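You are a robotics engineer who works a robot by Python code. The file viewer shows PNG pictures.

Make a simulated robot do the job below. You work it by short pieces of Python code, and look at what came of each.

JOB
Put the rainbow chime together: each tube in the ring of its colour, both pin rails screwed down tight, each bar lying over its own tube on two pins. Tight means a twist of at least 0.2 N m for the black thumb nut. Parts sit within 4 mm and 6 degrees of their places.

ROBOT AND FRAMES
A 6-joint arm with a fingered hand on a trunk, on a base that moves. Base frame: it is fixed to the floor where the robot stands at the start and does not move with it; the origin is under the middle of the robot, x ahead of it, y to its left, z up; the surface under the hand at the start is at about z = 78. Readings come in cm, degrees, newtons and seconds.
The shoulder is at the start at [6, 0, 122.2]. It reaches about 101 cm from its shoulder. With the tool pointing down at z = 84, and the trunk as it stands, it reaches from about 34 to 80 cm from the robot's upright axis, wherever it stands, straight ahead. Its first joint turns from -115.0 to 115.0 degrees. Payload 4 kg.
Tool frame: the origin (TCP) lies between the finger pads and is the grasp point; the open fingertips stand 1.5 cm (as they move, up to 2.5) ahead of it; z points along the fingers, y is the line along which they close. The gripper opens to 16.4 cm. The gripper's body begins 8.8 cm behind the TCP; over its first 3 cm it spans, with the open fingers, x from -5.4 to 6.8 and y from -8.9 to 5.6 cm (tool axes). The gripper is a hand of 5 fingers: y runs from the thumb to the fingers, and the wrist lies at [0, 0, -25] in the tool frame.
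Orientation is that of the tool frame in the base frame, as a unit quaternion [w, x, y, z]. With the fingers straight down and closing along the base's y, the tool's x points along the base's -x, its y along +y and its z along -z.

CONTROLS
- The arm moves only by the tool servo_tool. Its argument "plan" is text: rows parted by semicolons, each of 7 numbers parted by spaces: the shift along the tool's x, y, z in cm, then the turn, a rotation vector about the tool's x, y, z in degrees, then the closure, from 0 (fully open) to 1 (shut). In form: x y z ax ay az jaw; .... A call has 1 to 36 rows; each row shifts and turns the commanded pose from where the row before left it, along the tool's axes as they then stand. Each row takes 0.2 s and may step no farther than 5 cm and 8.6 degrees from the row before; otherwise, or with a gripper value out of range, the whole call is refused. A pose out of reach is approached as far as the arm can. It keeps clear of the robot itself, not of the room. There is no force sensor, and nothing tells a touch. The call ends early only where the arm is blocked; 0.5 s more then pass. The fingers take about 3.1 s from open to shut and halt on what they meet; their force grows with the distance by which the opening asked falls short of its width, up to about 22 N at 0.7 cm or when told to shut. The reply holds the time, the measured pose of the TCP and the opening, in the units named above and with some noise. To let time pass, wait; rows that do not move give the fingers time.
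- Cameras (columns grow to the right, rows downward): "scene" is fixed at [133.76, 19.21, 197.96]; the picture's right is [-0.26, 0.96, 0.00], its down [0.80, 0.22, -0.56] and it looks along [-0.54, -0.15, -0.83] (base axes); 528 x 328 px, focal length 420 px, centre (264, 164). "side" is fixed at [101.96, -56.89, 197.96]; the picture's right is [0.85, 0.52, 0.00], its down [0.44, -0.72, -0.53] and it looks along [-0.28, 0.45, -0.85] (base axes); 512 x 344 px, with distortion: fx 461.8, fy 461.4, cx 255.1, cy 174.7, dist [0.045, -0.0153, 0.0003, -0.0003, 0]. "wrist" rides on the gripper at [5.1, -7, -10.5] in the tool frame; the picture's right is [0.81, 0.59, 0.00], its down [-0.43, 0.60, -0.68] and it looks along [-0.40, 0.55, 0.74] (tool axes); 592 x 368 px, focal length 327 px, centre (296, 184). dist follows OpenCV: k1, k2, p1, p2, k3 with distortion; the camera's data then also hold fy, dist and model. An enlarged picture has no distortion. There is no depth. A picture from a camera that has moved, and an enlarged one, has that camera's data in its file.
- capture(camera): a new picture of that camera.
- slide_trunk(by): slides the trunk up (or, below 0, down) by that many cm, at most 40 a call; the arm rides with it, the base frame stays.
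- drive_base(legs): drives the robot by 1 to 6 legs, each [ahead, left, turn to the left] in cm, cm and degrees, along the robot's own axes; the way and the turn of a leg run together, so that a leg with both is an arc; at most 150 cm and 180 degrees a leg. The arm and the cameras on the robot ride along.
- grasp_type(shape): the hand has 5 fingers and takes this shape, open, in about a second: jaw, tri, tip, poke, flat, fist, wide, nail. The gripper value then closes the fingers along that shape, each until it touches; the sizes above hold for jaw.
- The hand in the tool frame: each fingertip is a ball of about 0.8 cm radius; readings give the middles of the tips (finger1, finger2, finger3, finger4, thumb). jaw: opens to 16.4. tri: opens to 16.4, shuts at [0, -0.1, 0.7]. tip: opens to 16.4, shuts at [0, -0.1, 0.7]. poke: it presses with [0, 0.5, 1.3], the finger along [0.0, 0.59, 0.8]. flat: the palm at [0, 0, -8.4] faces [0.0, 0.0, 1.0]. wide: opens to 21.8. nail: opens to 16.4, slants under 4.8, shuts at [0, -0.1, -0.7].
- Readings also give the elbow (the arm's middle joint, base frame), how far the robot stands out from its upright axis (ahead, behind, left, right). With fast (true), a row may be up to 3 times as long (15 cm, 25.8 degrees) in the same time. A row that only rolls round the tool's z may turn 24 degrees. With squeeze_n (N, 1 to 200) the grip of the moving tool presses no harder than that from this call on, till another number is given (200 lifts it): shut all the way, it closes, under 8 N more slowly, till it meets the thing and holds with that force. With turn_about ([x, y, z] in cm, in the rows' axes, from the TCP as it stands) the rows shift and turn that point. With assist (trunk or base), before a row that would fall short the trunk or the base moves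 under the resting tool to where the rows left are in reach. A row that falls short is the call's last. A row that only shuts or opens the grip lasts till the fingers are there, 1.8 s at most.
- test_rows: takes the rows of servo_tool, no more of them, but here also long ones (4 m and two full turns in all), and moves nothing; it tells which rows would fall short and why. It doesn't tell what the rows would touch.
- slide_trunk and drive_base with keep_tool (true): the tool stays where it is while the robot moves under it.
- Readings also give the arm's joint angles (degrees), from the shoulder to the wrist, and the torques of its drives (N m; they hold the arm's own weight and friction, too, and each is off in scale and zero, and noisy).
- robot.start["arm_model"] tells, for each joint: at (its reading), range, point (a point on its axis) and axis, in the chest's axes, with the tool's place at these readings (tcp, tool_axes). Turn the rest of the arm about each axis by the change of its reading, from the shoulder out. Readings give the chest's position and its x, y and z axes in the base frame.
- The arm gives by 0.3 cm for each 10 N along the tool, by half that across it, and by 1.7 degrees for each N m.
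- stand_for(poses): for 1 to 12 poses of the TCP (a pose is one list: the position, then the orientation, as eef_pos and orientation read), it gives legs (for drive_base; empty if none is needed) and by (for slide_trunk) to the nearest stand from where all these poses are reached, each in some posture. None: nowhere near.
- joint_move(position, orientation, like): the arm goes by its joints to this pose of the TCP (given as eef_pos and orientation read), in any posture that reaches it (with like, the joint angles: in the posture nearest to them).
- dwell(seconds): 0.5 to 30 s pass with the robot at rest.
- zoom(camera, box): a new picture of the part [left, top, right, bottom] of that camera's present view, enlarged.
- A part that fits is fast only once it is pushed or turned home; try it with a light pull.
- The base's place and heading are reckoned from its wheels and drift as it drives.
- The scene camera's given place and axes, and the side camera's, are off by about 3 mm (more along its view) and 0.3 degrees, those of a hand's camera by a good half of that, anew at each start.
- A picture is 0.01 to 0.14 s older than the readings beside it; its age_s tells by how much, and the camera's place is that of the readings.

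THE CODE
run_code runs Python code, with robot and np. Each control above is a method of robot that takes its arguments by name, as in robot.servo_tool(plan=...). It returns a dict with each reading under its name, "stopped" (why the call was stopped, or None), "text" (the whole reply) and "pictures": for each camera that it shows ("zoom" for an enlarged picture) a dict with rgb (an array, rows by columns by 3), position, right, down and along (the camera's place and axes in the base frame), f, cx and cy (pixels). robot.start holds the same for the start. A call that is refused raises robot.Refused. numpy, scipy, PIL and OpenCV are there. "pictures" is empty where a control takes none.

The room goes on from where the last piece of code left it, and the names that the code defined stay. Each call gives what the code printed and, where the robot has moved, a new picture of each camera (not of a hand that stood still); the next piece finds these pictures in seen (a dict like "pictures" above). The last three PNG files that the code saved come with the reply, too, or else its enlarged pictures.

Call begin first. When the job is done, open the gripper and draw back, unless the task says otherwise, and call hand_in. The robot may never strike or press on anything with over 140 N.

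Request:
begin()

```text
The code runs in /workdir/runs/start0.
time: 0.0
eef_pos: [46.47, -18.8, 110.74]
orientation: [-0.001, 0.0, 1.0, 0.001]
gripper_width: 16.41
shape: jaw
fingertips: [[8.48, -2.82, 0.74], [5.32, 7.33, 0.69], [-5.33, 7.28, 0.75], [-8.49, -2.75, 0.71], [0.09, -8.97, 0.7]]
joint angles: [25.0, 9.4, 0.0, 116.6, 0.0, 54.0, -115.0]
joint torques: [-0.08, -10.2, 0.16, -9.59, -0.04, 0.04, -0.05]
elbow: [14.79, -4.28, 156.26]
trunk travel left (down, up): [-75.0, 24.0]
robot x, y, heading: [-0.01, -0.12, 0.3]
stands out: [56.2, 30.8, 30.8, 30.8]
chest position: [0.19, 0.03, 122.2]
chest axes: [[1.0, 0.0, -0.0009], [0.0, 1.0, -0.0002], [0.0009, 0.0002, 1.0]]
at 0 s; pictures: scene, wrist, side
```

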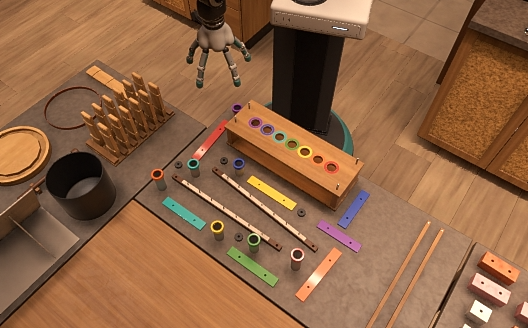

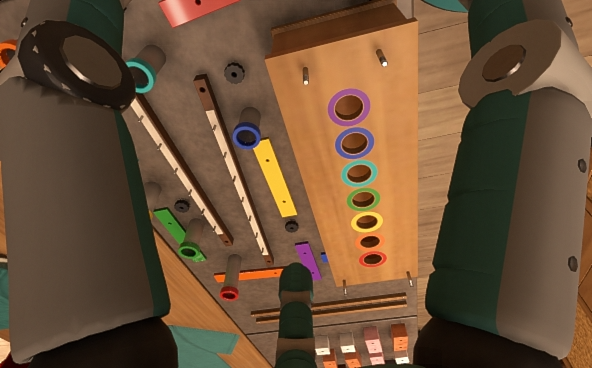

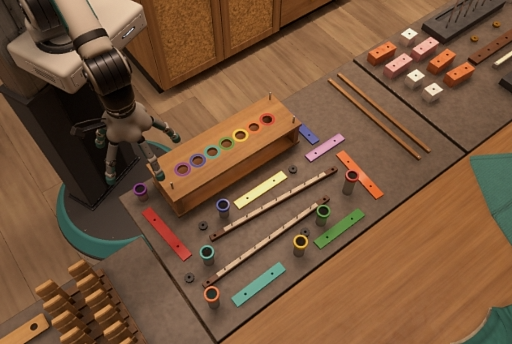

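```python
import json
print({k:v for k,v in robot.start.items() if k not in('pictures','text')})
for k,p in robot.start['pictures'].items():
    print(k,{a:b for a,b in p.items() if a!='rgb'})
r=robot.zoom(camera='scene',box=[135,85,385,315])
print(r['text'])
print({a:b for a,b in r['pictures']['zoom'].items() if a!='rgb'}, r['pictures']['zoom']['rgb'].shape)
r=robot.zoom(camera='side',box=[120,80,400,320])
```

```text
{'stopped': None, 'time': 0.0, 'eef_pos': [46.47, -18.8, 110.74], 'orientation': [-0.001, 0.0, 1.0, 0.001], 'gripper_width': 16.41, 'shape': 'jaw', 'fingertips': [[8.48, -2.82, 0.74], [5.32, 7.33, 0.69], [-5.33, 7.28, 0.75], [-8.49, -2.75, 0.71], [0.09, -8.97, 0.7]], 'joint angles': [25.0, 9.4, 0.0, 116.6, 0.0, 54.0, -115.0], 'joint torques': [-0.08, -10.2, 0.16, -9.59, -0.04, 0.04, -0.05], 'elbow': [14.79, -4.28, 156.26], 'trunk travel left (down, up)': [-75.0, 24.0], 'robot x, y, heading': [-0.01, -0.12, 0.3], 'stands out': [56.2, 30.8, 30.8, 30.8], 'chest position': [0.19, 0.03, 122.2], 'chest axes': [[1.0, 0.0, -0.0009], [0.0, 1.0, -0.0002], [0.0009, 0.0002, 1.0]], 'arm_model': {'at': [25.01, 9.42, 0.0, 116.61, -0.01, 53.97, -115.01], 'range': [[-112.0, 112.0], [-18.0, 155.0], [0.0, 0.0], [2.0, 147.0], [-164.0, 164.0], [-81.0, 81.0], [-172.0, 172.0]], 'point': [[5.9, -0.03, -9.96], [5.89, -0.03, 0.04], [7.45, -0.76, 10.48], [14.57, -4.1, 34.21], [26.13, -9.49, 29.76], [46.29, -18.89, 13.61], [46.3, -18.89, 6.61]], 'axis': [[0.0009, 0.0002, -1.0], [0.4228, 0.9062, 0.0006], [0.0, 0.0, 0.0], [0.4228, 0.9062, 0.0006], [0.7334, -0.3418, -0.5876], [0.4227, 0.9063, 0.0005], [0.0009, 0.0001, -1.0]], 'slides': [False, False, False, False, False, False, False], 'tcp': [46.31, -18.89, -11.39], 'tool_axes': [[-1.0, 0.0, -0.0009], [0.0, 1.0, 0.0001], [0.0009, 0.0001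, -1.0]]}}
scene {'position': array([133.76,  19.21, 197.96]), 'right': array([-0.2642,  0.9645,  0.    ]), 'down': array([ 0.8014,  0.2195, -0.5564]), 'along': array([-0.5367, -0.147 , -0.8309]), 'f': 420.3, 'cx': 264.0, 'cy': 164.0, 'age_s': 0.131}
wrist {'position': array([ 41.43, -25.88, 121.14]), 'right': array([-8.089e-01,  5.879e-01,  2.000e-04]), 'down': array([0.4328, 0.5952, 0.6771]), 'along': array([ 0.3979,  0.5478, -0.736 ]), 'f': 327.2, 'cx': 296.0, 'cy': 184.0, 'age_s': 0.134}
side {'position': array([101.96, -56.89, 197.96]), 'right': array([0.854 , 0.5203, 0.    ]), 'down': array([ 0.4404, -0.7227, -0.5326]), 'along': array([-0.2771,  0.4549, -0.8463]), 'f': 461.8, 'cx': 255.1, 'cy': 174.7, 'fy': 461.4, 'dist': array([ 0.045 , -0.0153,  0.0003, -0.0003,  0.    ]), 'model': 'radial', 'age_s': 0.123}
1.43 times; it has an f, cx and cy of its own
{'position': array([133.76,  19.21, 197.96]), 'right': array([-0.2642,  0.9645,  0.    ]), 'down': array([ 0.8014,  0.2195, -0.5564]), 'along': array([-0.5367, -0.147 , -0.8309]), 'f': 599.4, 'cx': 269.7, 'cy': 112.7, 'age_s': 0.131} (328, 528, 3)
at 0 s; pictures: 002_zoom.png, 003_zoom.png
```

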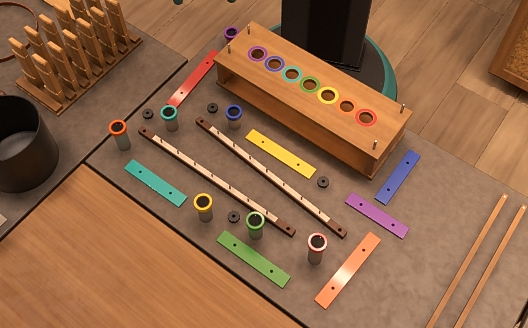

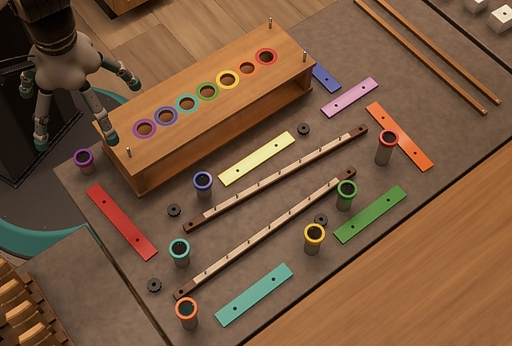

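```python
from PIL import Image
import cv2, os
def save(name,arr,scale=1):
    im=Image.fromarray(np.asarray(arr).astype(np.uint8))
    if scale!=1: im=im.resize((int(im.width*scale),int(im.height*scale)),Image.LANCZOS)
    im.save(name)
def mosaic(camera,box,k):
    # returns stitched picture with camera dict
    cam=robot.start['pictures'][camera]
    H,W=cam['rgb'].shape[:2]
    w=W/k;h=H/k
    nx=int(np.ceil((box[2]-box[0])/w)); ny=int(np.ceil((box[3]-box[1])/h))
    tiles=[]
    for j in range(ny):
        for i in range(nx):
            l=min(box[0]+i*w,W-w); t=min(box[1]+j*h,H-h)
            p=robot.zoom(camera=camera,box=[l,t,l+w,t+h])['pictures']['zoom']
            tiles.append(p)
    f=tiles[0]['f']
    x0=min(-p['cx']*f/p['f'] for p in tiles); y0=min(-p['cy']*f/p['f'] for p in tiles)
    x1=max((W-p['cx'])*f/p['f'] for p in tiles); y1=max((H-p['cy'])*f/p['f'] for p in tiles)
    out=np.zeros((int(y1-y0+1),int(x1-x0+1),3),np.uint8)
    for p in tiles:
        s=f/p['f']
        M=np.array([[s,0,-p['cx']*s-x0],[0,s,-p['cy']*s-y0]])
        wi=cv2.warpAffine(p['rgb'],M,(out.shape[1],out.shape[0]),flags=cv2.INTER_LINEAR,borderMode=cv2.BORDER_REPLICATE)
        m=cv2.warpAffine(np.ones((H,W),np.uint8),M,(out.shape[1],out.shape[0]),flags=cv2.INTER_NEAREST)
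        out[m>0]=wi[m>0]
    d=dict(tiles[0]); d.update(rgb=out,f=f,cx=-x0,cy=-y0)
    print([ (p['f'],p['cx'],p['cy']) for p in tiles][:4])
    return d
S0=mosaic('scene',[130,90,390,310],5)
save('S0.png',S0['rgb'])
D0=mosaic('side',[120,80,400,320],5)
save('D0.png',D0['rgb'])
for d in (S0,D0): print({a:b for a,b in d.items() if a!='rgb'},d['rgb'].shape)
```

```text
[(2101.4, 670.0, 370.0), (2101.4, 142.0, 370.0), (2101.4, -386.0, 370.0), (2101.4, 670.0, 42.0)]
[(2318.7, 675.7, 475.0), (2311.4, 163.6, 474.3), (2322.9, -349.4, 475.3), (2320.1, 676.1, 130.0)]
{'position': array([133.76,  19.21, 197.96]), 'right': array([-0.2642,  0.9645,  0.    ]), 'down': array([ 0.8014,  0.2195, -0.5564]), 'along': array([-0.5367, -0.147 , -0.8309]), 'f': 2101.4, 'cx': 670.0, 'cy': 370.0, 'age_s': 0.131} (1191, 1585, 3)
{'position': array([101.96, -56.89, 197.96]), 'right': array([0.854 , 0.5203, 0.    ]), 'down': array([ 0.4404, -0.7227, -0.5326]), 'along': array([-0.2771,  0.4549, -0.8463]), 'f': 2318.7, 'cx': 675.7, 'cy': 475.7979622739465, 'age_s': 0.123} (1322, 1537, 3)
at 0 s; pictures: S0.png, D0.png
```

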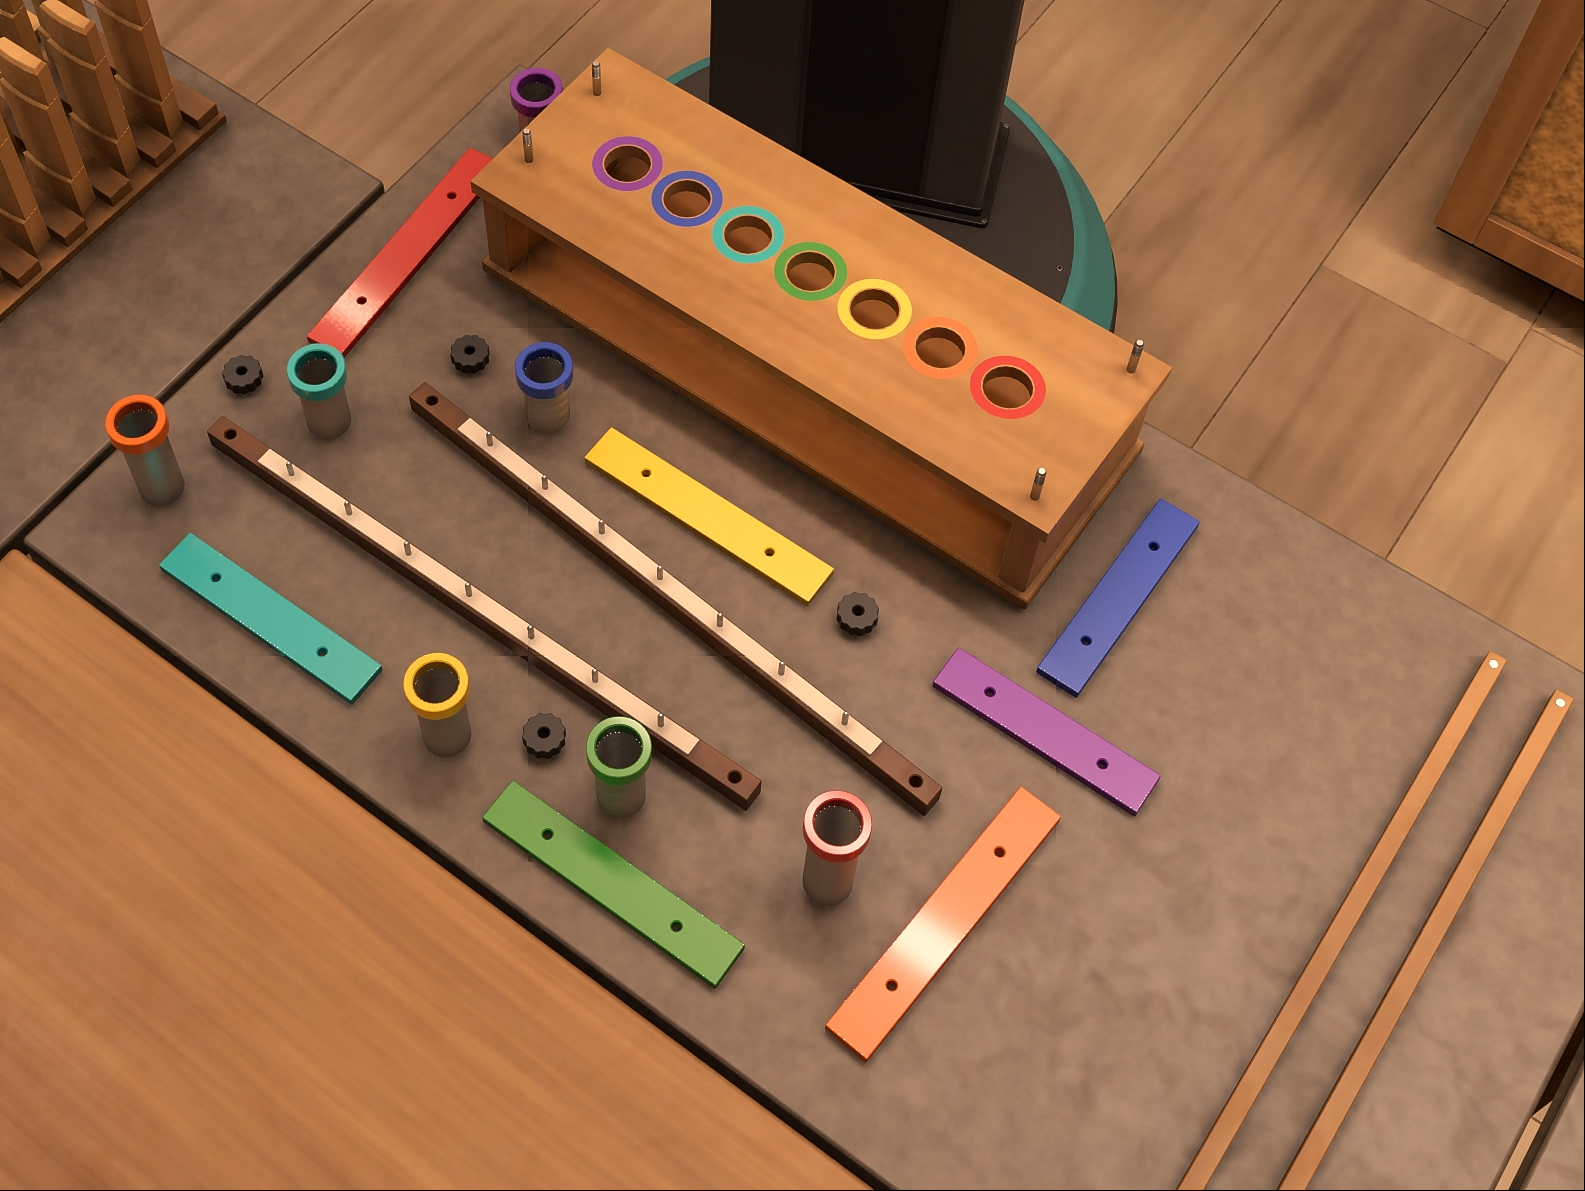

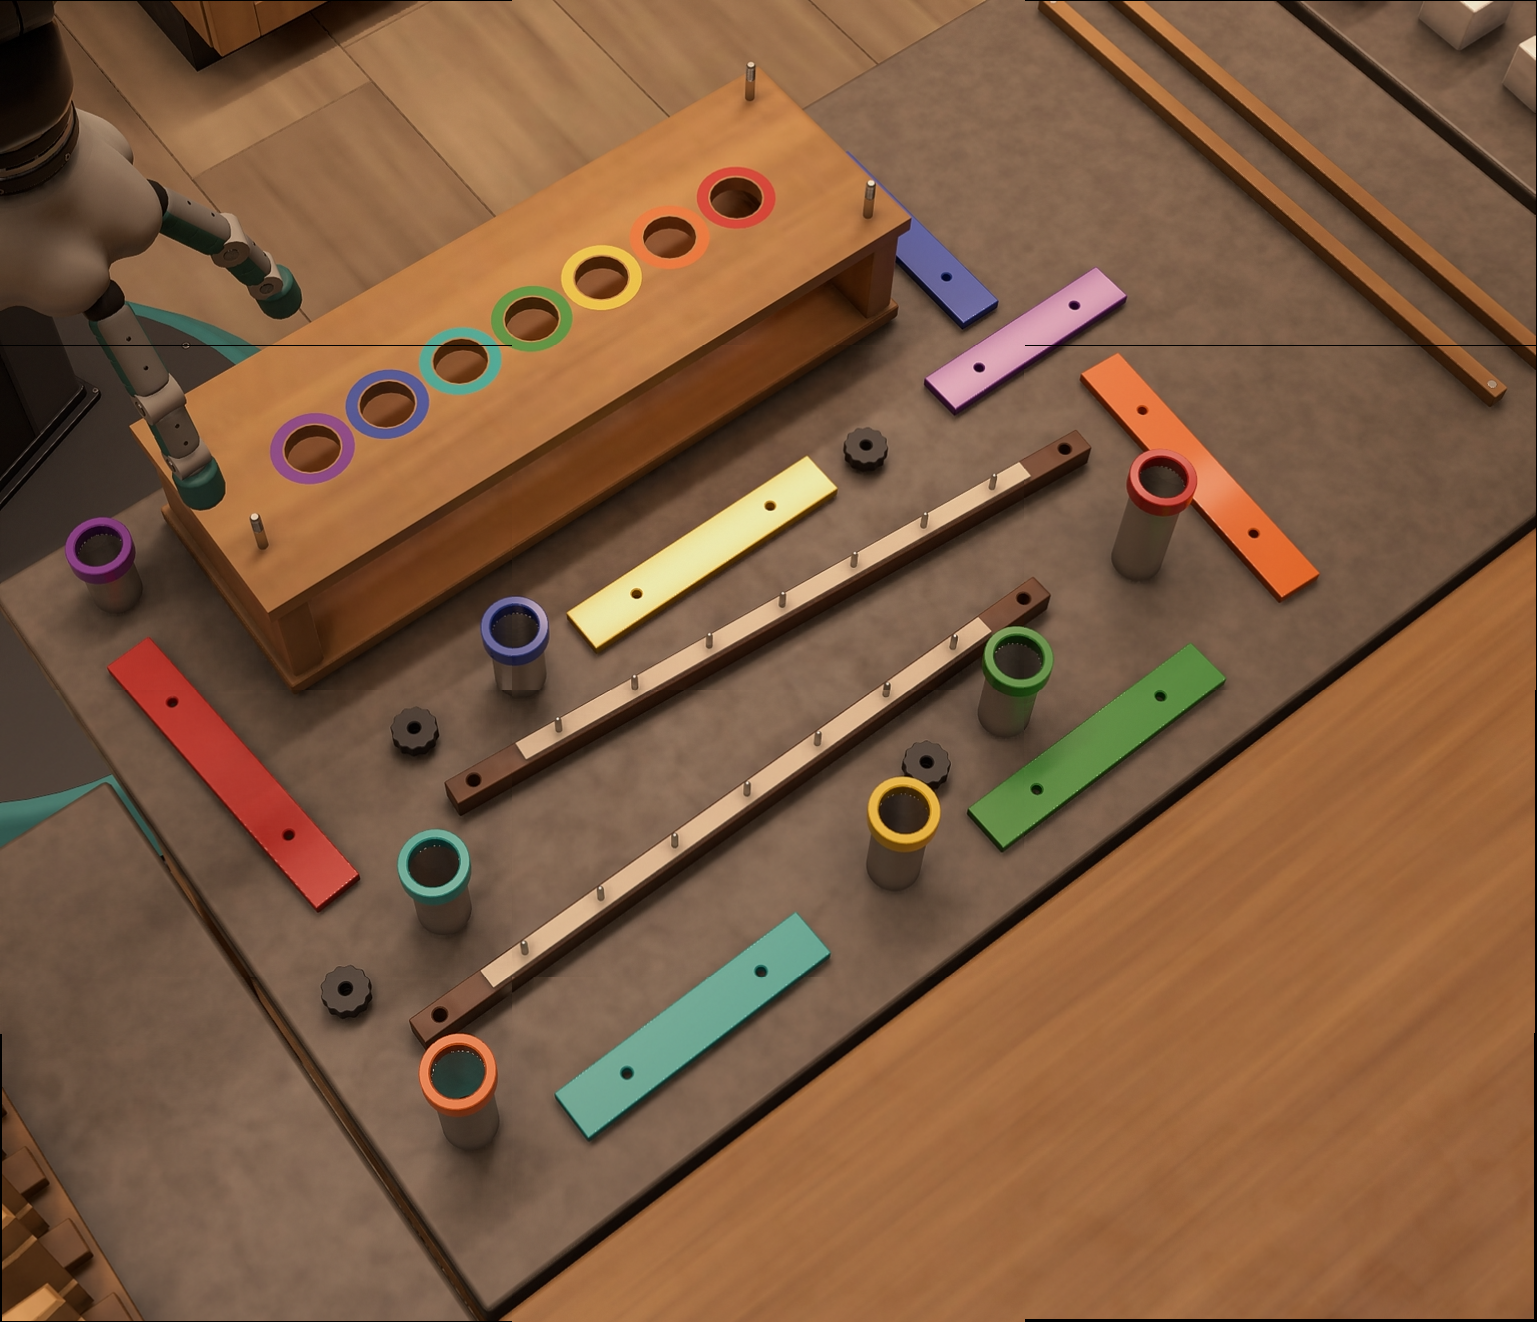

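```python
np.set_printoptions(precision=2,suppress=True,linewidth=160)
def ray(c,uv):
    d=np.array(c['along'])+np.array(c['right'])*(uv[0]-c['cx'])/c['f']+np.array(c['down'])*(uv[1]-c['cy'])/c['f']
    return np.array(c['position'],float),d/np.linalg.norm(d)
def tri(obs):
    A=np.zeros((3,3));b=np.zeros(3);R=[]
    for c,uv in obs:
        o,d=ray(c,uv);M=np.eye(3)-np.outer(d,d);A+=M;b+=M@o;R.append((o,M))
    p=np.linalg.solve(A,b)
    return p,max(np.linalg.norm(M@(p-o)) for o,M in R)
def onz(c,uv,z):
    o,d=ray(c,uv);return o+d*(z-o[2])/d[2]
def proj(c,p):
    v=np.asarray(p,float)-c['position'];z=v@c['along']
    return np.stack([c['cx']+c['f']*(v@c['right'])/z,c['cy']+c['f']*(v@c['down'])/z],-1)
PTS={
'ring_purple':((627,163),(312,448)),'ring_blue':((687,198),(387,404)),'ring_teal':((748,234),(460,361)),'ring_green':((810,271),(531,318)),'ring_yellow':((874,308),(601,277)),'ring_orange':((940,347),(669,237)),'ring_red':((1007,386),(736,197)),
'studb_farR':((528,160),(262,546)),'studt_farR':((526,131),(256,517)),'studb_nearL':((1133,370),(750,97)),'studt_nearL':((1140,343),(751,65)),'studb_farL':((1036,497),(868,215)),'studt_farL':((1042,471),(871,184)),
'railA_R':((431,400),(473,779)),'railA_L':((915,780),(1064,448)),'railB_R':((230,434),(439,1014)),'railB_L':((734,776),(1023,598)),
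'nut1':((469,350),(414,727)),'nut2':((242,370),(345,988)),'nut3':((857,610),(866,444)),'nut4':((543,732),(926,761)),
't_purple':((536,88),(100,546)),'t_teal':((316,368),(434,863)),'t_blue':((544,367),(515,627)),'t_orange':((136,418),(458,1071)),'t_yellow':((436,681),(904,810)),'t_green':((619,745),(1018,658)),'t_red':((837,822),(1162,479)),
'b_red0':((451,195),(172,702)),'b_red1':((361,300),(288,834)),'b_yellow0':((646,473),(636,593)),'b_yellow1':((769,552),(770,505)),'b_teal0':((216,577),(627,1072)),'b_teal1':((322,651),(761,971)),
'b_green0':((547,834),(1036,789)),'b_green1':((676,926),(1160,696)),'b_orange0':((999,852),(1142,410)),'b_orange1':((891,985),(1253,533)),'b_purple0':((990,691),(979,367)),'b_purple1':((1102,763),(1074,305)),'b_blue1':((1086,640),(946,277)),
}
pa_s=[(489,434),(544,478),(601,522),(659,568),(719,615),(781,663),(845,713)]
pa_d=[(558,719),(634,677),(709,635),(782,594),(854,554),(924,514),(993,476)]
pb_s=[(289,464),(347,503),(407,544),(468,585),(530,627),(594,671),(660,716)]
pb_d=[(524,942),(600,888),(674,835),(747,783),(817,733),(887,684),(954,636)]
for i in range(7):
    PTS['pa%d'%i]=(pa_s[i],pa_d[i]);PTS['pb%d'%i]=(pb_s[i],pb_d[i])
P0={}
for k,(a,b) in PTS.items():
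    p,e=tri([(S0,a),(D0,b)]);P0[k]=p;print(k,p,round(e,2))
P0['studb_nearR']=onz(S0,(597,93),P0['studb_farR'][2]);print(P0['studb_nearR'])
P0['b_blue0']=onz(S0,(1153,546),P0['b_blue1'][2]);print(P0['b_blue0'])
cols=['purple','blue','teal','green','yellow','orange','red']
for c in cols: print(c,np.linalg.norm(P0['b_%s0'%c]-P0['b_%s1'%c]))
for r_,p_ in(('railA','pa'),('railB','pb')):
    a=P0[r_+'_R'];b=P0[r_+'_L'];u=(b-a)/np.linalg.norm(b-a)
    print(r_,np.linalg.norm(b-a),np.array([(P0[p_+str(i)]-a)@u for i in range(7)]))
print(np.linalg.norm(P0['studb_farR']-P0['studb_farL']),np.linalg.norm(P0['studb_nearR']-P0['studb_nearL']))
```

```text
ring_purple [47.89 -7.27 88.81] 0.04
ring_blue [49.74 -2.63 88.8 ] 0.01
ring_teal [51.59  1.99 88.81] 0.0
ring_green [53.46  6.6  88.88] 0.03
ring_yellow [55.34 11.2  88.96] 0.01
ring_orange [57.18 15.84 88.92] 0.01
ring_red [59.09 20.42 89.08] 0.02
studb_farR [ 49.26 -13.79  88.64] 0.04
studt_farR [ 49.37 -13.72  91.75] 0.02
studb_nearL [55.74 27.79 88.94] 0.03
studt_nearL [55.79 27.68 91.96] 0.02
studb_farL [66.42 23.51 88.88] 0.06
studt_farL [66.42 23.43 91.88] 0.06
railA_R [ 64.16 -16.4   80.13] 0.04
railA_L [82.39 20.22 80.42] 0.07
railB_R [ 70.11 -28.43  79.93] 0.04
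railB_L [84.93  9.75 80.26] 0.08
nut1 [ 59.4  -15.34  79.74] 0.04
nut2 [ 64.92 -29.74  79.53] 0.01
nut3 [72.   14.44 80.05] 0.02
nut4 [84.99 -2.16 79.78] 0.03
t_purple [ 39.03 -16.7   83.83] 0.03
t_teal [ 66.55 -23.01  84.76] 0.01
t_blue [62.25 -8.9  84.22] 0.01
t_orange [ 74.25 -31.89  86.62] 0.05
t_yellow [86.15 -8.05 85.9 ] 0.09
t_green [87.09  3.3  85.53] 0.14
t_red [89.17 16.48 87.68] 0.12
b_red0 [ 46.51 -21.03  79.17] 0.05
b_red1 [ 56.97 -24.11  79.1 ] 0.04
b_yellow0 [65.3  -1.18 79.14] 0.01
b_yellow1 [69.01  8.07 79.31] 0.0
b_teal0 [ 79.94 -25.64  78.95] 0.02
b_teal1 [ 83.12 -17.25  79.  ] 0.05
b_green0 [90.91 -0.13 79.07] 0.06
b_green1 [94.34  8.71 79.18] 0.1
b_orange0 [85.07 25.9  79.39] 0.08
b_orange1 [94.46 21.4  79.3 ] 0.1
b_purple0 [75.04 23.5  79.47] 0.08
b_purple1 [77.97 30.87 79.51] 0.1
b_blue1 [70.01 28.65 79.44] 0.08
pa0 [ 66.61 -11.43  81.67] 0.0
pb0 [ 72.12 -23.24  81.53] 0.01
pa1 [68.82 -6.99 81.61] 0.01
pb1 [ 73.91 -18.61  81.55] 0.01
pa2 [71.05 -2.52 81.69] 0.02
pb2 [ 75.69 -13.93  81.49] 0.0
pa3 [73.27  1.92 81.73] 0.01
pb3 [77.51 -9.27 81.6 ] 0.02
pa4 [75.51  6.37 81.79] 0.03
pb4 [79.3  -4.66 81.64] 0.02
pa5 [77.71 10.84 81.87] 0.03
pb5 [81.16 -0.01 81.72] 0.04
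pa6 [79.93 15.3  81.87] 0.06
pb6 [82.95  4.65 81.72] 0.03
[ 42.39 -11.01  88.64]
[62.14 31.78 79.44]
purple 7.92848416112793
blue 8.47443509635619
teal 8.969054332235373
green 9.484370526660072
yellow 9.963229510687626
orange 10.413370401396964
red 10.89998768250768
railA 40.90826601990457 [ 5.55 10.51 15.5  20.47 25.45 30.43 35.42]
railB 40.95594860306031 [ 5.57 10.54 15.54 20.55 25.5  30.51 35.5 ]
41.061073892994074 41.039064103723234
at 0 s; pictures: none, as the robot has not moved
```

```python
import time,datetime
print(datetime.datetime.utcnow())
from scipy.spatial.transform import Rotation as Rot
def q2R(q): return Rot.from_quat([q[1],q[2],q[3],q[0]]).as_matrix()
def R2q(R):
    q=Rot.from_matrix(R).as_quat();return [q[3],q[0],q[1],q[2]]
r=robot.grasp_type(shape='nail');print(r['text'])
for j in (0.3,0.5,0.6,0.7,0.75,0.8,0.85,0.9,0.95,1.0,0.75):
    r=robot.servo_tool(plan='0 0 0 0 0 0 %f'%j)
    print(j,r['time'],r['gripper_width'],r['fingertips'],r['eef_pos'])
print(r['text'])
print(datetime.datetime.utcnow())
p=robot.zoom(camera='scene',box=[170,10,275,100])
p=robot.zoom(camera='side',box=[70,90,200,200])
```

```text
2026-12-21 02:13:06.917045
time: 0.9
eef_pos: [46.47, -18.8, 110.77]
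orientation: [-0.001, 0.0, 1.0, 0.001]
gripper_width: 16.41
shape: nail
fingertips: [[11.08, -3.5, -0.89], [5.32, 7.33, 0.69], [-5.33, 7.28, 0.75], [-11.17, -3.49, -0.89], [0.09, -8.97, 0.7]]
joint angles: [25.0, 9.4, 0.0, 116.6, -0.1, 54.1, -115.0]
joint torques: [0.03, -10.16, 0.26, -9.69, -0.02, 0.0, -0.02]
elbow: [14.79, -4.28, 156.26]
trunk travel left (down, up): [-75.0, 24.0]
robot x, y, heading: [-0.01, -0.12, 0.3]
stands out: [59.0, 30.8, 30.8, 30.8]
chest position: [0.19, 0.03, 122.2]
chest axes: [[1.0, 0.0, -0.0009], [0.0, 1.0, -0.0002], [0.0009, 0.0002, 1.0]]
0.3 3.4 11.42 [[11.04, -3.51, -0.79], [3.73, 5.24, 0.68], [-3.73, 5.32, 0.72], [-11.03, -3.5, -0.88], [-0.04, -6.48, 0.63]] [46.43, -18.88, 110.58]
0.5 4.9 8.25 [[10.88, -3.45, -0.79], [2.97, 3.93, 0.48], [-2.88, 3.88, 0.56], [-10.87, -3.54, -0.81], [0.04, -4.74, 0.59]] [46.43, -18.88, 110.58]
0.6 6.2 6.67 [[10.68, -3.53, -0.58], [1.95, 2.83, 0.21], [-1.99, 2.79, 0.16], [-10.67, -3.55, -0.6], [-0.01, -3.26, 0.02]] [46.43, -18.88, 110.58]
0.7 7.7 4.88 [[11.07, -3.56, -0.9], [1.8, 2.57, -0.77], [-1.9, 2.61, -0.72], [-11.02, -3.66, -0.93], [-0.07, -3.21, -0.64]] [46.42, -18.88, 110.58]
0.75 8.9 4.06 [[11.0, -3.64, -0.81], [1.72, 2.34, -0.85], [-1.64, 2.27, -0.73], [-10.99, -3.64, -0.76], [0.02, -2.92, -0.74]] [46.43, -18.88, 110.58]
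0.8 10.2 3.18 [[10.91, -3.57, -0.69], [1.35, 1.95, -0.82], [-1.25, 1.95, -0.85], [-10.85, -3.59, -0.73], [0.0, -2.2, -0.79]] [46.43, -18.88, 110.58]
0.85 11.3 2.39 [[11.02, -3.63, -0.83], [1.0, 1.59, -0.73], [-1.03, 1.62, -0.83], [-11.12, -3.69, -1.08], [-0.03, -1.97, -0.79]] [46.43, -18.88, 110.58]
0.9 12.7 1.59 [[10.94, -3.55, -0.62], [0.89, 1.1, -0.86], [-0.83, 1.11, -0.94], [-11.09, -3.6, -0.97], [-0.06, -1.42, -0.92]] [46.43, -18.88, 110.58]
0.95 13.9 0.89 [[11.01, -3.55, -0.96], [0.68, 0.78, -0.91], [-0.75, 0.81, -0.87], [-10.77, -3.55, -0.7], [-0.04, -1.08, -0.95]] [46.42, -18.88, 110.58]
1.0 14.8 0.02 [[11.01, -3.55, -0.96], [0.62, 0.54, -0.7], [-0.7, 0.43, -0.73], [-11.03, -3.52, -0.82], [-0.04, -0.49, -1.02]] [46.42, -18.88, 110.58]
0.75 16.1 4.02 [[11.29, -3.65, -1.09], [1.75, 2.29, -0.67], [-1.73, 2.27, -0.66], [-11.37, -3.61, -1.07], [-0.01, -2.86, -0.78]] [46.43, -18.88, 110.58]
time: 16.1
eef_pos: [46.43, -18.88, 110.58]
orientation: [-0.001, 0.0, 1.0, 0.001]
gripper_width: 4.02
shape: nail
fingertips: [[11.29, -3.65, -1.09], [1.75, 2.29, -0.67], [-1.73, 2.27, -0.66], [-11.37, -3.61, -1.07], [-0.01, -2.86, -0.78]]
joint angles: [25.1, 9.3, 0.0, 116.7, -0.1, 54.1, -115.0]
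joint torques: [-0.2, -10.23, 0.26, -9.7, -0.1, -0.01, -0.05]
elbow: [14.53, -4.08, 156.48]
joints allow a turn about the tool's z of: [280.0, -50.0]
trunk travel left (down, up): [-75.0, 24.0]
robot x, y, heading: [-0.01, -0.12, 0.3]
stands out: [59.0, 30.8, 30.8, 30.8]
chest position: [0.19, 0.03, 122.2]
chest axes: [[1.0, 0.0, -0.0009], [0.0, 1.0, -0.0002], [0.0009, 0.0002, 1.0]]
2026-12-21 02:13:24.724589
at 16 s; pictures: scene, wrist, side, 040_zoom.png, 041_zoom.png
```

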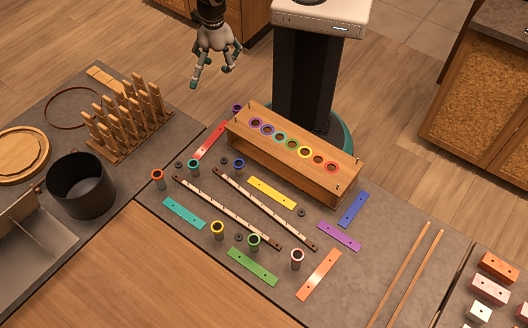

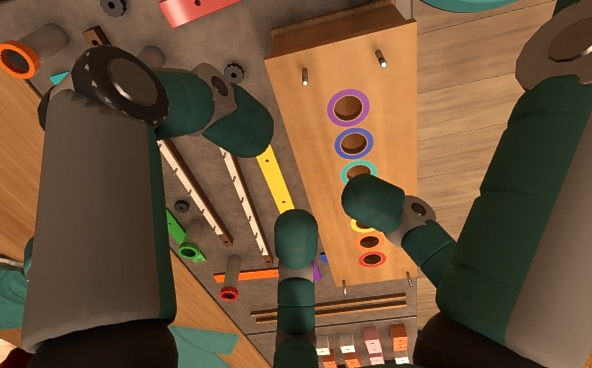

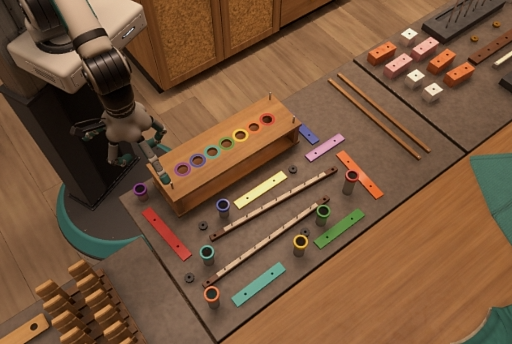

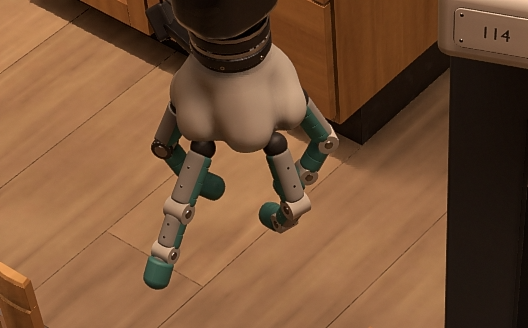

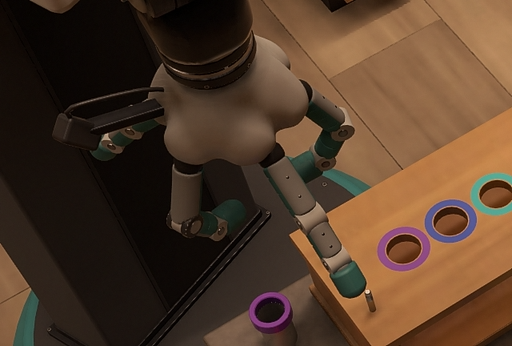

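```python
pw=robot.zoom(camera='wrist',box=[180,60,460,290])['pictures']['zoom']['rgb']
outs=[pw]
for sh in ('tip','tri','jaw'):
    r=robot.grasp_type(shape=sh);print(sh,r['fingertips'])
    for j in (0.5,0.7,0.8,0.85,0.9,1.0,0.8):
        r=robot.servo_tool(plan='0 0 0 0 0 0 %f'%j)
        print(j,r['time'],r['gripper_width'],r['fingertips'])
    outs.append(robot.capture(camera='wrist')['pictures']['wrist']['rgb'])
save('a.png',np.vstack([np.hstack(outs[:2]),np.hstack(outs[2:])]))
```

```text
tip [[11.29, -3.65, -1.09], [5.17, 7.09, 0.76], [-5.25, 7.26, 0.72], [-11.37, -3.61, -1.07], [-0.01, -8.79, 0.68]]
0.5 19.4 8.21 [[11.3, -3.62, -1.04], [2.87, 3.93, 0.61], [-2.95, 3.92, 0.74], [-11.18, -3.69, -1.13], [-0.01, -4.89, 0.66]]
0.7 21.1 4.88 [[11.14, -3.64, -0.96], [1.86, 2.55, 0.62], [-1.77, 2.59, 0.59], [-11.22, -3.62, -1.01], [0.01, -3.06, 0.63]]
0.8 22.4 3.44 [[10.9, -3.48, -0.64], [1.28, 1.76, 0.5], [-1.2, 1.71, 0.54], [-11.06, -3.67, -0.83], [0.01, -2.09, 0.4]]
0.85 23.3 2.61 [[10.74, -3.46, -0.62], [0.98, 1.36, 0.4], [-0.94, 1.27, 0.36], [-10.88, -3.62, -0.66], [0.06, -1.52, 0.3]]
0.9 24.3 1.76 [[11.15, -3.57, -1.05], [0.98, 1.29, 0.71], [-0.9, 1.26, 0.75], [-10.97, -3.58, -0.78], [0.01, -1.78, 0.65]]
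1.0 25.6 0.0 [[10.79, -3.47, -0.7], [0.62, 0.14, 0.87], [-0.56, 0.29, 0.9], [-10.74, -3.44, -0.58], [0.02, -0.75, 0.67]]
0.8 27.1 3.13 [[11.16, -3.72, -1.04], [1.44, 1.86, 0.74], [-1.44, 1.98, 0.66], [-11.01, -3.65, -0.88], [-0.08, -2.53, 0.74]]
tri [[11.29, -3.68, -1.13], [5.15, 6.98, 0.71], [-5.1, 7.03, 0.79], [-11.14, -3.65, -0.86], [-0.03, -8.77, 0.69]]
0.5 30.4 8.04 [[11.09, -3.6, -0.95], [2.81, 3.93, 0.6], [-2.81, 3.91, 0.65], [-10.86, -3.55, -0.59], [0.02, -4.91, 0.68]]
0.7 32.0 4.97 [[11.09, -3.6, -0.95], [1.96, 2.64, 0.67], [-1.9, 2.61, 0.66], [-11.29, -3.75, -1.11], [-0.03, -3.15, 0.56]]
0.8 33.5 3.2 [[11.04, -3.59, -0.91], [1.19, 1.64, 0.46], [-1.26, 1.67, 0.45], [-11.16, -3.54, -0.92], [0.04, -2.02, 0.5]]
0.85 35.0 2.6 [[11.2, -3.6, -1.0], [1.19, 1.61, 0.6], [-1.19, 1.6, 0.68], [-11.17, -3.63, -1.09], [-0.02, -2.04, 0.61]]
0.9 36.5 1.62 [[10.47, -3.39, -0.5], [0.62, 0.62, 0.35], [-0.59, 0.63, 0.28], [-10.6, -3.34, -0.41], [-0.02, -0.57, 0.09]]
1.0 37.9 0.0 [[10.79, -3.56, -0.6], [0.56, 0.53, 0.94], [-0.61, 0.49, 0.98], [-10.68, -3.47, -0.55], [0.01, -0.39, 0.47]]
0.8 39.0 3.18 [[11.34, -3.68, -1.05], [1.41, 1.96, 0.74], [-1.38, 2.05, 0.59], [-10.77, -3.5, -0.69], [-0.05, -2.42, 0.77]]
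jaw [[8.66, -2.87, 0.59], [5.18, 7.08, 0.65], [-5.27, 7.23, 0.75], [-8.48, -2.7, 0.67], [0.04, -8.75, 0.69]]
0.5 42.3 8.2 [[4.61, -1.47, 0.56], [2.83, 3.95, 0.6], [-2.78, 3.87, 0.62], [-4.54, -1.49, 0.57], [0.0, -4.94, 0.66]]
0.7 43.7 4.97 [[3.19, -1.08, 0.72], [1.84, 2.63, 0.54], [-1.88, 2.68, 0.65], [-3.1, -1.02, 0.57], [0.01, -3.26, 0.7]]
0.8 45.0 3.33 [[2.18, -0.74, 0.59], [1.31, 1.89, 0.59], [-1.42, 1.94, 0.52], [-2.3, -0.74, 0.65], [0.09, -2.41, 0.58]]
0.85 46.5 2.48 [[1.93, -0.63, 0.64], [1.16, 1.59, 0.63], [-1.15, 1.6, 0.67], [-1.8, -0.56, 0.55], [0.08, -2.05, 0.7]]
0.9 48.0 1.47 [[1.43, -0.54, 0.62], [0.94, 1.26, 0.7], [-0.87, 1.32, 0.63], [-1.45, -0.48, 0.57], [0.01, -1.61, 0.7]]
1.0 49.1 0.0 [[0.82, -0.36, 1.01], [0.45, 0.71, 0.97], [-0.52, 0.84, 1.0], [-0.94, -0.3, 1.05], [0.03, -0.89, 0.78]]
0.8 50.3 3.24 [[2.35, -0.7, 0.74], [1.48, 2.0, 0.69], [-1.43, 1.97, 0.73], [-2.31, -0.8, 0.58], [0.09, -2.42, 0.67]]
at 50 s; pictures: scene, wrist, side, a.png
```

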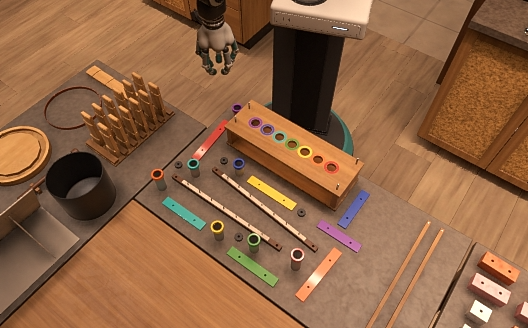

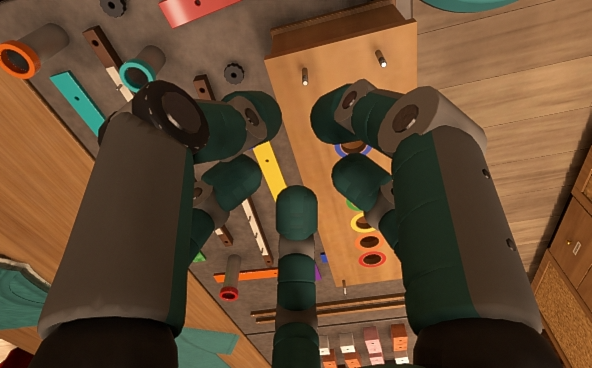

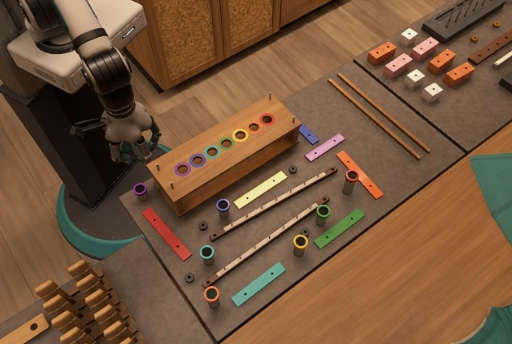

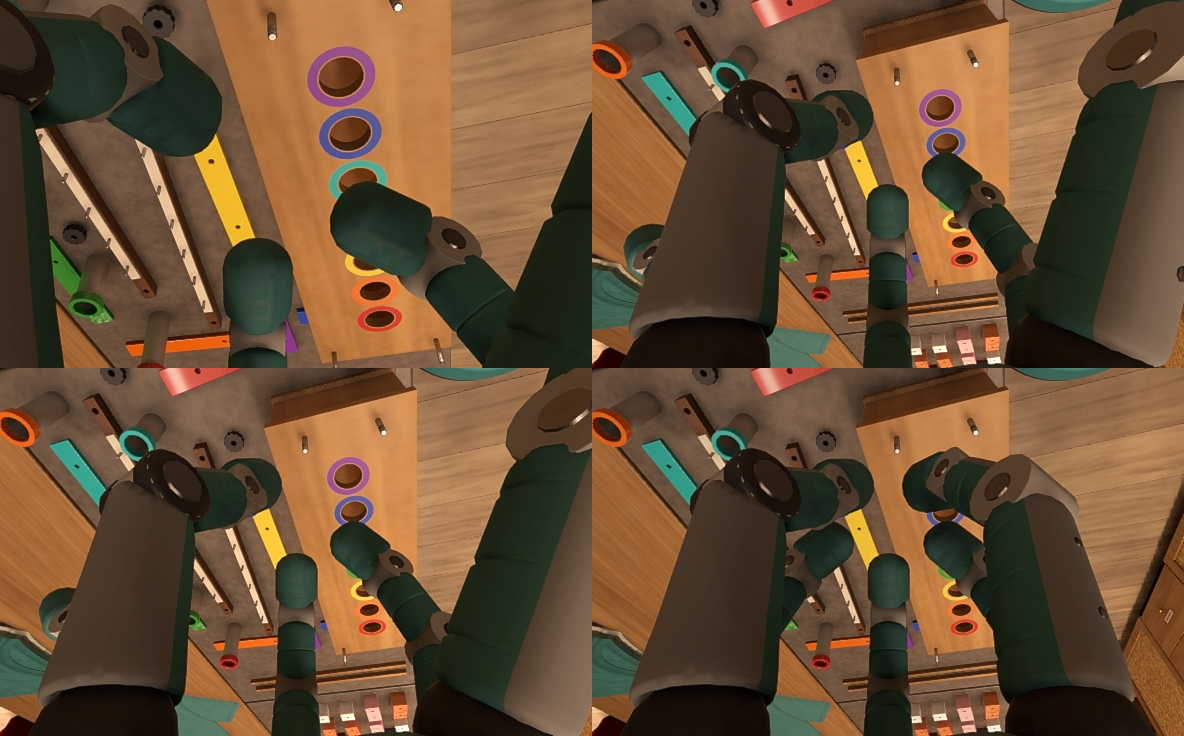

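```python
e0=onz(S0,(521,65),78.5);e1=onz(S0,(1585,672),79);print(e0,e1)
u=(e1-e0)[:2];u/=np.linalg.norm(u);n=np.array([u[1],-u[0]]);print(u,n,e0[:2]@n,np.degrees(np.arctan2(n[1],n[0])))
for uv in [(607,48),(472,186),(1048,531),(1171,368)]: print('frame top',onz(S0,uv,88.8))
print('frame corners',tri([(S0,(472,186)),(D0,(270,610))]),tri([(S0,(1048,531)),(D0,(911,220))]),tri([(S0,(483,266)),(D0,(296,690))]),tri([(S0,(1025,607)),(D0,(899,313))]))
# bar corners
for c,uvs in dict(yellow=[(611,428),(585,457),(808,600),(834,569)],green=[(513,781),(483,817),(716,984),(744,945)],orange=[(1022,787),(1061,817),(865,1058),(826,1027)],purple=[(959,648),(933,682),(1135,811),(1160,775)]).items():
    z=P0['b_%s0'%c][2]
    q=np.array([onz(S0,uv,z) for uv in uvs]);print(c,np.linalg.norm(q-np.roll(q,1,0),axis=1))
def Rdown(psi):
    return Rot.from_euler('z',psi,degrees=True).as_matrix()@np.diag([-1.,1,-1])
poses=[]
for k in ['t_purple','studb_nearR','t_orange','b_teal0','b_green1','b_orange1','t_red']:
    p=P0[k].copy()
    poses.append(list(p)+R2q(Rdown(-90)))
print(robot.stand_for(poses=poses)['text'])
robot.zoom(camera='scene',box=[250,0,400,170]);robot.zoom(camera='side',box=[0,0,200,270]);robot.zoom(camera='wrist',box=[260,0,520,160])
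```

```text
[ 32.75 -20.16  78.5 ] [63.68 58.98 79.  ]
[0.36 0.93] [ 0.93 -0.36] 37.843824598970436 -21.347791280535162
frame top [ 38.37 -11.47  88.8 ]
frame top [ 52.54 -16.67  88.8 ]
frame top [68.43 24.62 88.8 ]
frame top [54.83 30.09 88.8 ]
frame corners (array([ 52.06, -16.76,  88.43]), np.float64(0.17365521603266737)) (array([68.7 , 24.55, 88.94]), np.float64(0.17687919407518346)) (array([ 52.13, -16.77,  79.35]), np.float64(0.005631198881302083)) (array([68.8 , 24.57, 79.5 ]), np.float64(0.10626338773835241))
yellow [17.95  2.83 17.87  2.83]
green [17.    2.84 17.03  2.79]
orange [18.9   2.86 18.79  2.71]
purple [14.21  2.93 14.19  2.9 ]
legs: [[45.0, 22.5, 0.0]]
by: 0.0
at 50 s; pictures: scene, wrist, side, 073_zoom.png, 074_zoom.png, 075_zoom.png
```

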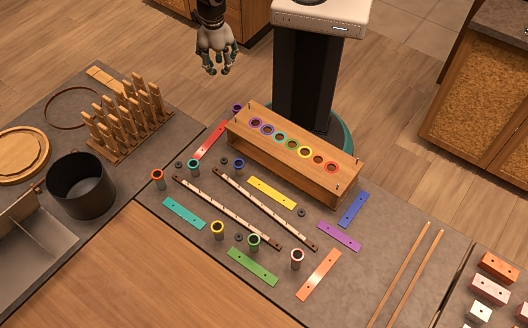

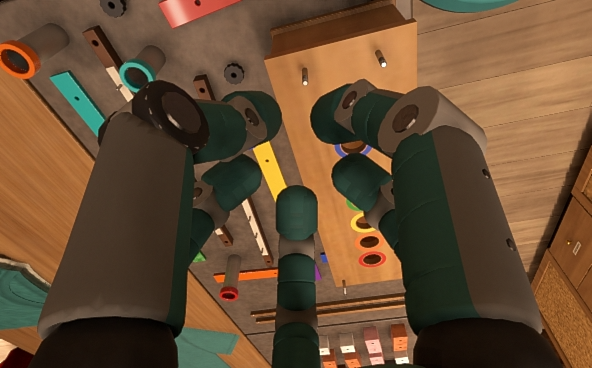

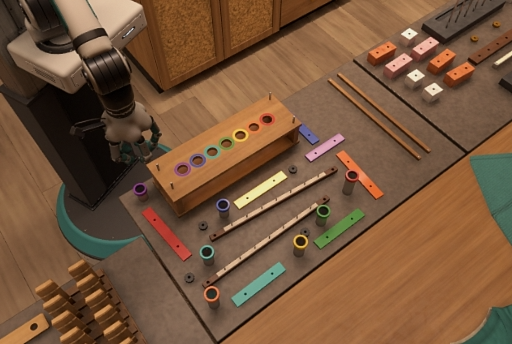

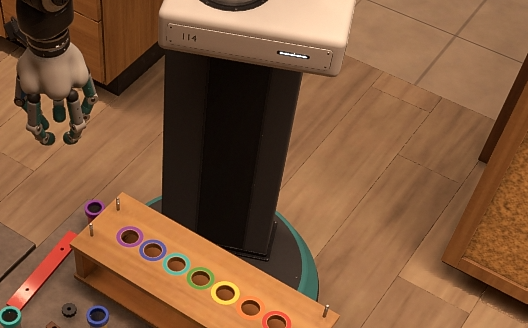

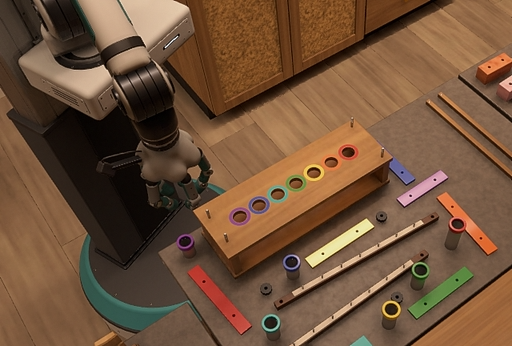

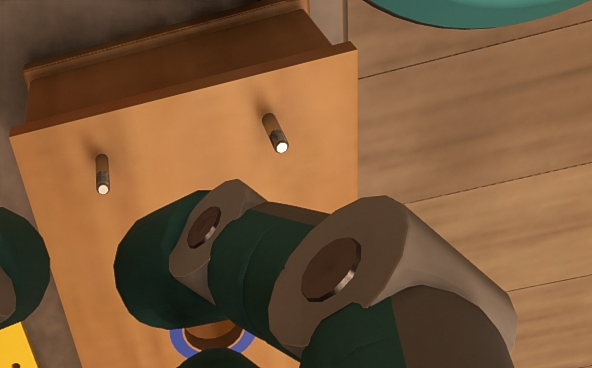

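```python
class St: pass
st=St()
def upd(r):
    st.r=r; st.p=np.array(r['eef_pos']); st.R=q2R(r['orientation']); st.q=np.array(r['joint angles'])
    return r
st.jaw=0.8
upd(robot.dwell(seconds=0.5))
st.cp=st.p.copy(); st.cR=st.R.copy()
def yaw_of(R): return np.degrees(np.arctan2(R[1,1],R[0,1]))-90
def wrap(a): return (a+180)%360-180
def psi_now():
    # unwrapped yaw from the joints
    est=-(st.q[0]+st.q[6]+90)+st.r['robot x, y, heading'][2]
    return est+wrap(yaw_of(st.R)-est)
def tilt_of(R): return np.degrees(np.arccos(np.clip(-R[2,2],-1,1)))
def show(tag=''):
    print(tag,'t',st.r['time'],'p',st.p,'cmd',st.cp,'psi %.2f tilt %.2f'%(psi_now(),tilt_of(st.R)),'w',st.r['gripper_width'],'stop',st.r['stopped'])
def rows_to(poses,jaws):
    rows=[];p=st.cp.copy();R=st.cR.copy()
    for (pn,Rn),j in zip(poses,jaws):
        d=np.round(R.T@(pn-p),4);a=np.round(Rot.from_matrix(R.T@Rn).as_rotvec(degrees=True),4)
        rows.append('%.4f %.4f %.4f %.4f %.4f %.4f %.4f'%(*d,*a,j))
        p=p+R@d;R=R@Rot.from_rotvec(a,degrees=True).as_matrix()
    return rows,p,R
def send(poses,jaws=None,**kw):
    if jaws is None: jaws=[st.jaw]*len(poses)
    for i in range(0,len(poses),36):
        rows,p,R=rows_to(poses[i:i+36],jaws[i:i+36])
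        r=upd(robot.servo_tool(plan='; '.join(rows),**kw))
        st.cp,st.cR=p,R; st.jaw=jaws[i:i+36][-1]
        if r['stopped']:
            print('STOPPED',r['stopped']); st.cp=st.p.copy(); st.cR=st.R.copy(); raise RuntimeError(r['text'])
    return r
def cpsi():
    e=psi_now();return e+wrap(yaw_of(st.cR)-e)
def path(p,psi=None,step=3.0,astep=7.0,tiltv=None,ease=True):
    p=np.array(p,float);p0=st.cp.copy();a0=cpsi();a1=a0 if psi is None else psi
    t0=Rot.from_matrix(st.cR@Rdown(a0).T).as_rotvec(degrees=True); t1=np.zeros(3) if tiltv is None else np.array(tiltv,float)
    n=max(np.linalg.norm(p-p0)/step,(abs(a1-a0)+np.linalg.norm(t1-t0))/astep)
    N=max(1,int(np.ceil(n)))
    if ease and N>=3:
        w=np.array([0.4,0.8]+[1]*(N-2)+[0.65,0.3]);s=np.cumsum(w)/w.sum()
    else: s=np.arange(1,N+1)/N
    return [(p0+(p-p0)*k,Rot.from_rotvec(t0+(t1-t0)*k,degrees=True).as_matrix()@Rdown(a0+(a1-a0)*k)) for k in s]
def move(p,psi=None,step=3.0,astep=7.0,tiltv=None,**kw):
    return send(path(p,psi,step,astep,tiltv),**kw)
def grip(j,n=1,**kw):
    return send([(st.cp,st.cR)]*n,[j]*n,**kw)
def cap(cam='wrist'): return robot.capture(camera=cam)['pictures'][cam]
N_=np.array([0.9314,-0.3640,0]);U_=np.array([0.3640,0.9314,0])
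def nu(n,u,z): return N_*n+U_*u+np.array([0,0,z])
show()
move([48,0,110],-40);show()
move(nu(26,35,104),-75);show()
print(st.r['text'])
```

```text
t 50.8 p [ 46.43 -18.88 110.58] cmd [ 46.43 -18.88 110.58] psi -0.00 tilt 0.16 w 3.24 stop None
 t 53.2 p [ 47.9    0.2  110.12] cmd [ 48.   0. 110.] psi -40.13 tilt 0.49 w 3.26 stop None
 t 56.6 p [ 36.98  22.98 104.22] cmd [ 36.96  23.14 104.  ] psi -74.79 tilt 0.11 w 3.26 stop None
time: 56.6
eef_pos: [36.98, 22.98, 104.22]
orientation: [0.0, 0.607, 0.794, -0.001]
gripper_width: 3.26
shape: jaw
fingertips: [[2.35, -0.7, 0.74], [1.48, 2.0, 0.69], [-1.43, 1.97, 0.73], [-2.31, -0.8, 0.58], [0.09, -2.42, 0.67]]
joint angles: [-36.5, 7.6, 0.0, 130.4, 0.0, 42.1, 21.3]
joint torques: [-0.81, -8.98, 0.0, -8.19, 0.04, 0.11, 0.01]
elbow: [12.96, 5.17, 156.6]
joints allow a turn about the tool's z of: [150.0, -190.0]
trunk travel left (down, up): [-75.0, 24.0]
robot x, y, heading: [-0.01, -0.12, 0.3]
stands out: [43.6, 30.8, 30.8, 30.8]
chest position: [0.05, 0.22, 122.12]
chest axes: [[1.0, 0.0, -0.0007], [0.0, 1.0, -0.0015], [0.0007, 0.0015, 1.0]]
at 57 s; pictures: scene, wrist, side
```

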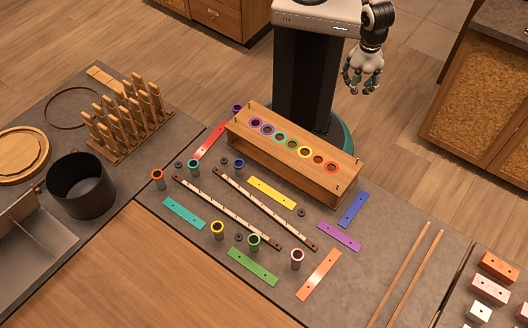

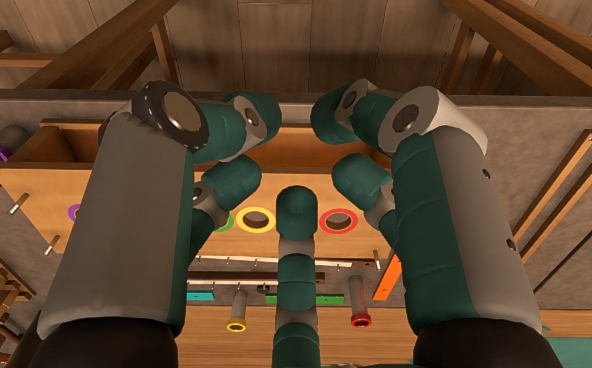

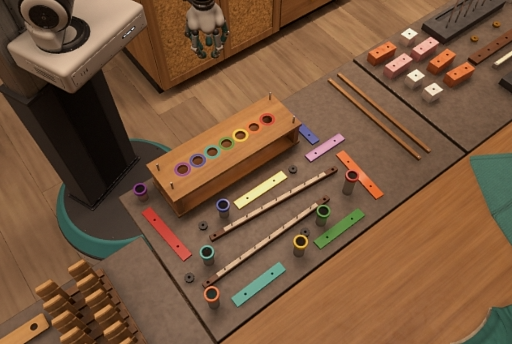

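```python
move([45,5,108],-75)
tgt=nu(8,24,0)[:2]
x,y,h=st.r['robot x, y, heading']
d=Rot.from_euler('z',-h,degrees=True).apply([tgt[0]-x,tgt[1]-y,0])
r=upd(robot.drive_base(legs=[[float(d[0]),float(d[1]),0],[0,0,-21.35-h]]))
print(r['text'])
st.cp=st.p.copy();st.cR=st.R.copy()
```

```text
time: 62.0
eef_pos: [60.12, 7.45, 108.06]
orientation: [-0.001, 0.743, 0.669, -0.002]
gripper_width: 3.26
shape: jaw
fingertips: [[2.35, -0.7, 0.74], [1.48, 2.0, 0.69], [-1.43, 1.97, 0.73], [-2.31, -0.8, 0.58], [0.09, -2.42, 0.67]]
joint angles: [-7.2, 4.0, 0.0, 127.6, -0.1, 48.5, -7.9]
joint torques: [-0.65, -8.69, -0.05, -9.22, -0.09, 0.07, 0.01]
elbow: [28.17, 15.35, 157.09]
trunk travel left (down, up): [-75.0, 24.0]
robot x, y, heading: [16.6, 19.19, -21.3]
stands out: [51.5, 32.5, 31.6, 30.8]
chest position: [16.45, 19.04, 122.11]
chest axes: [[0.9319, -0.3627, -0.0007], [0.3627, 0.9319, -0.001], [0.0011, 0.0007, 1.0]]
at 62 s; pictures: scene, wrist, side
```

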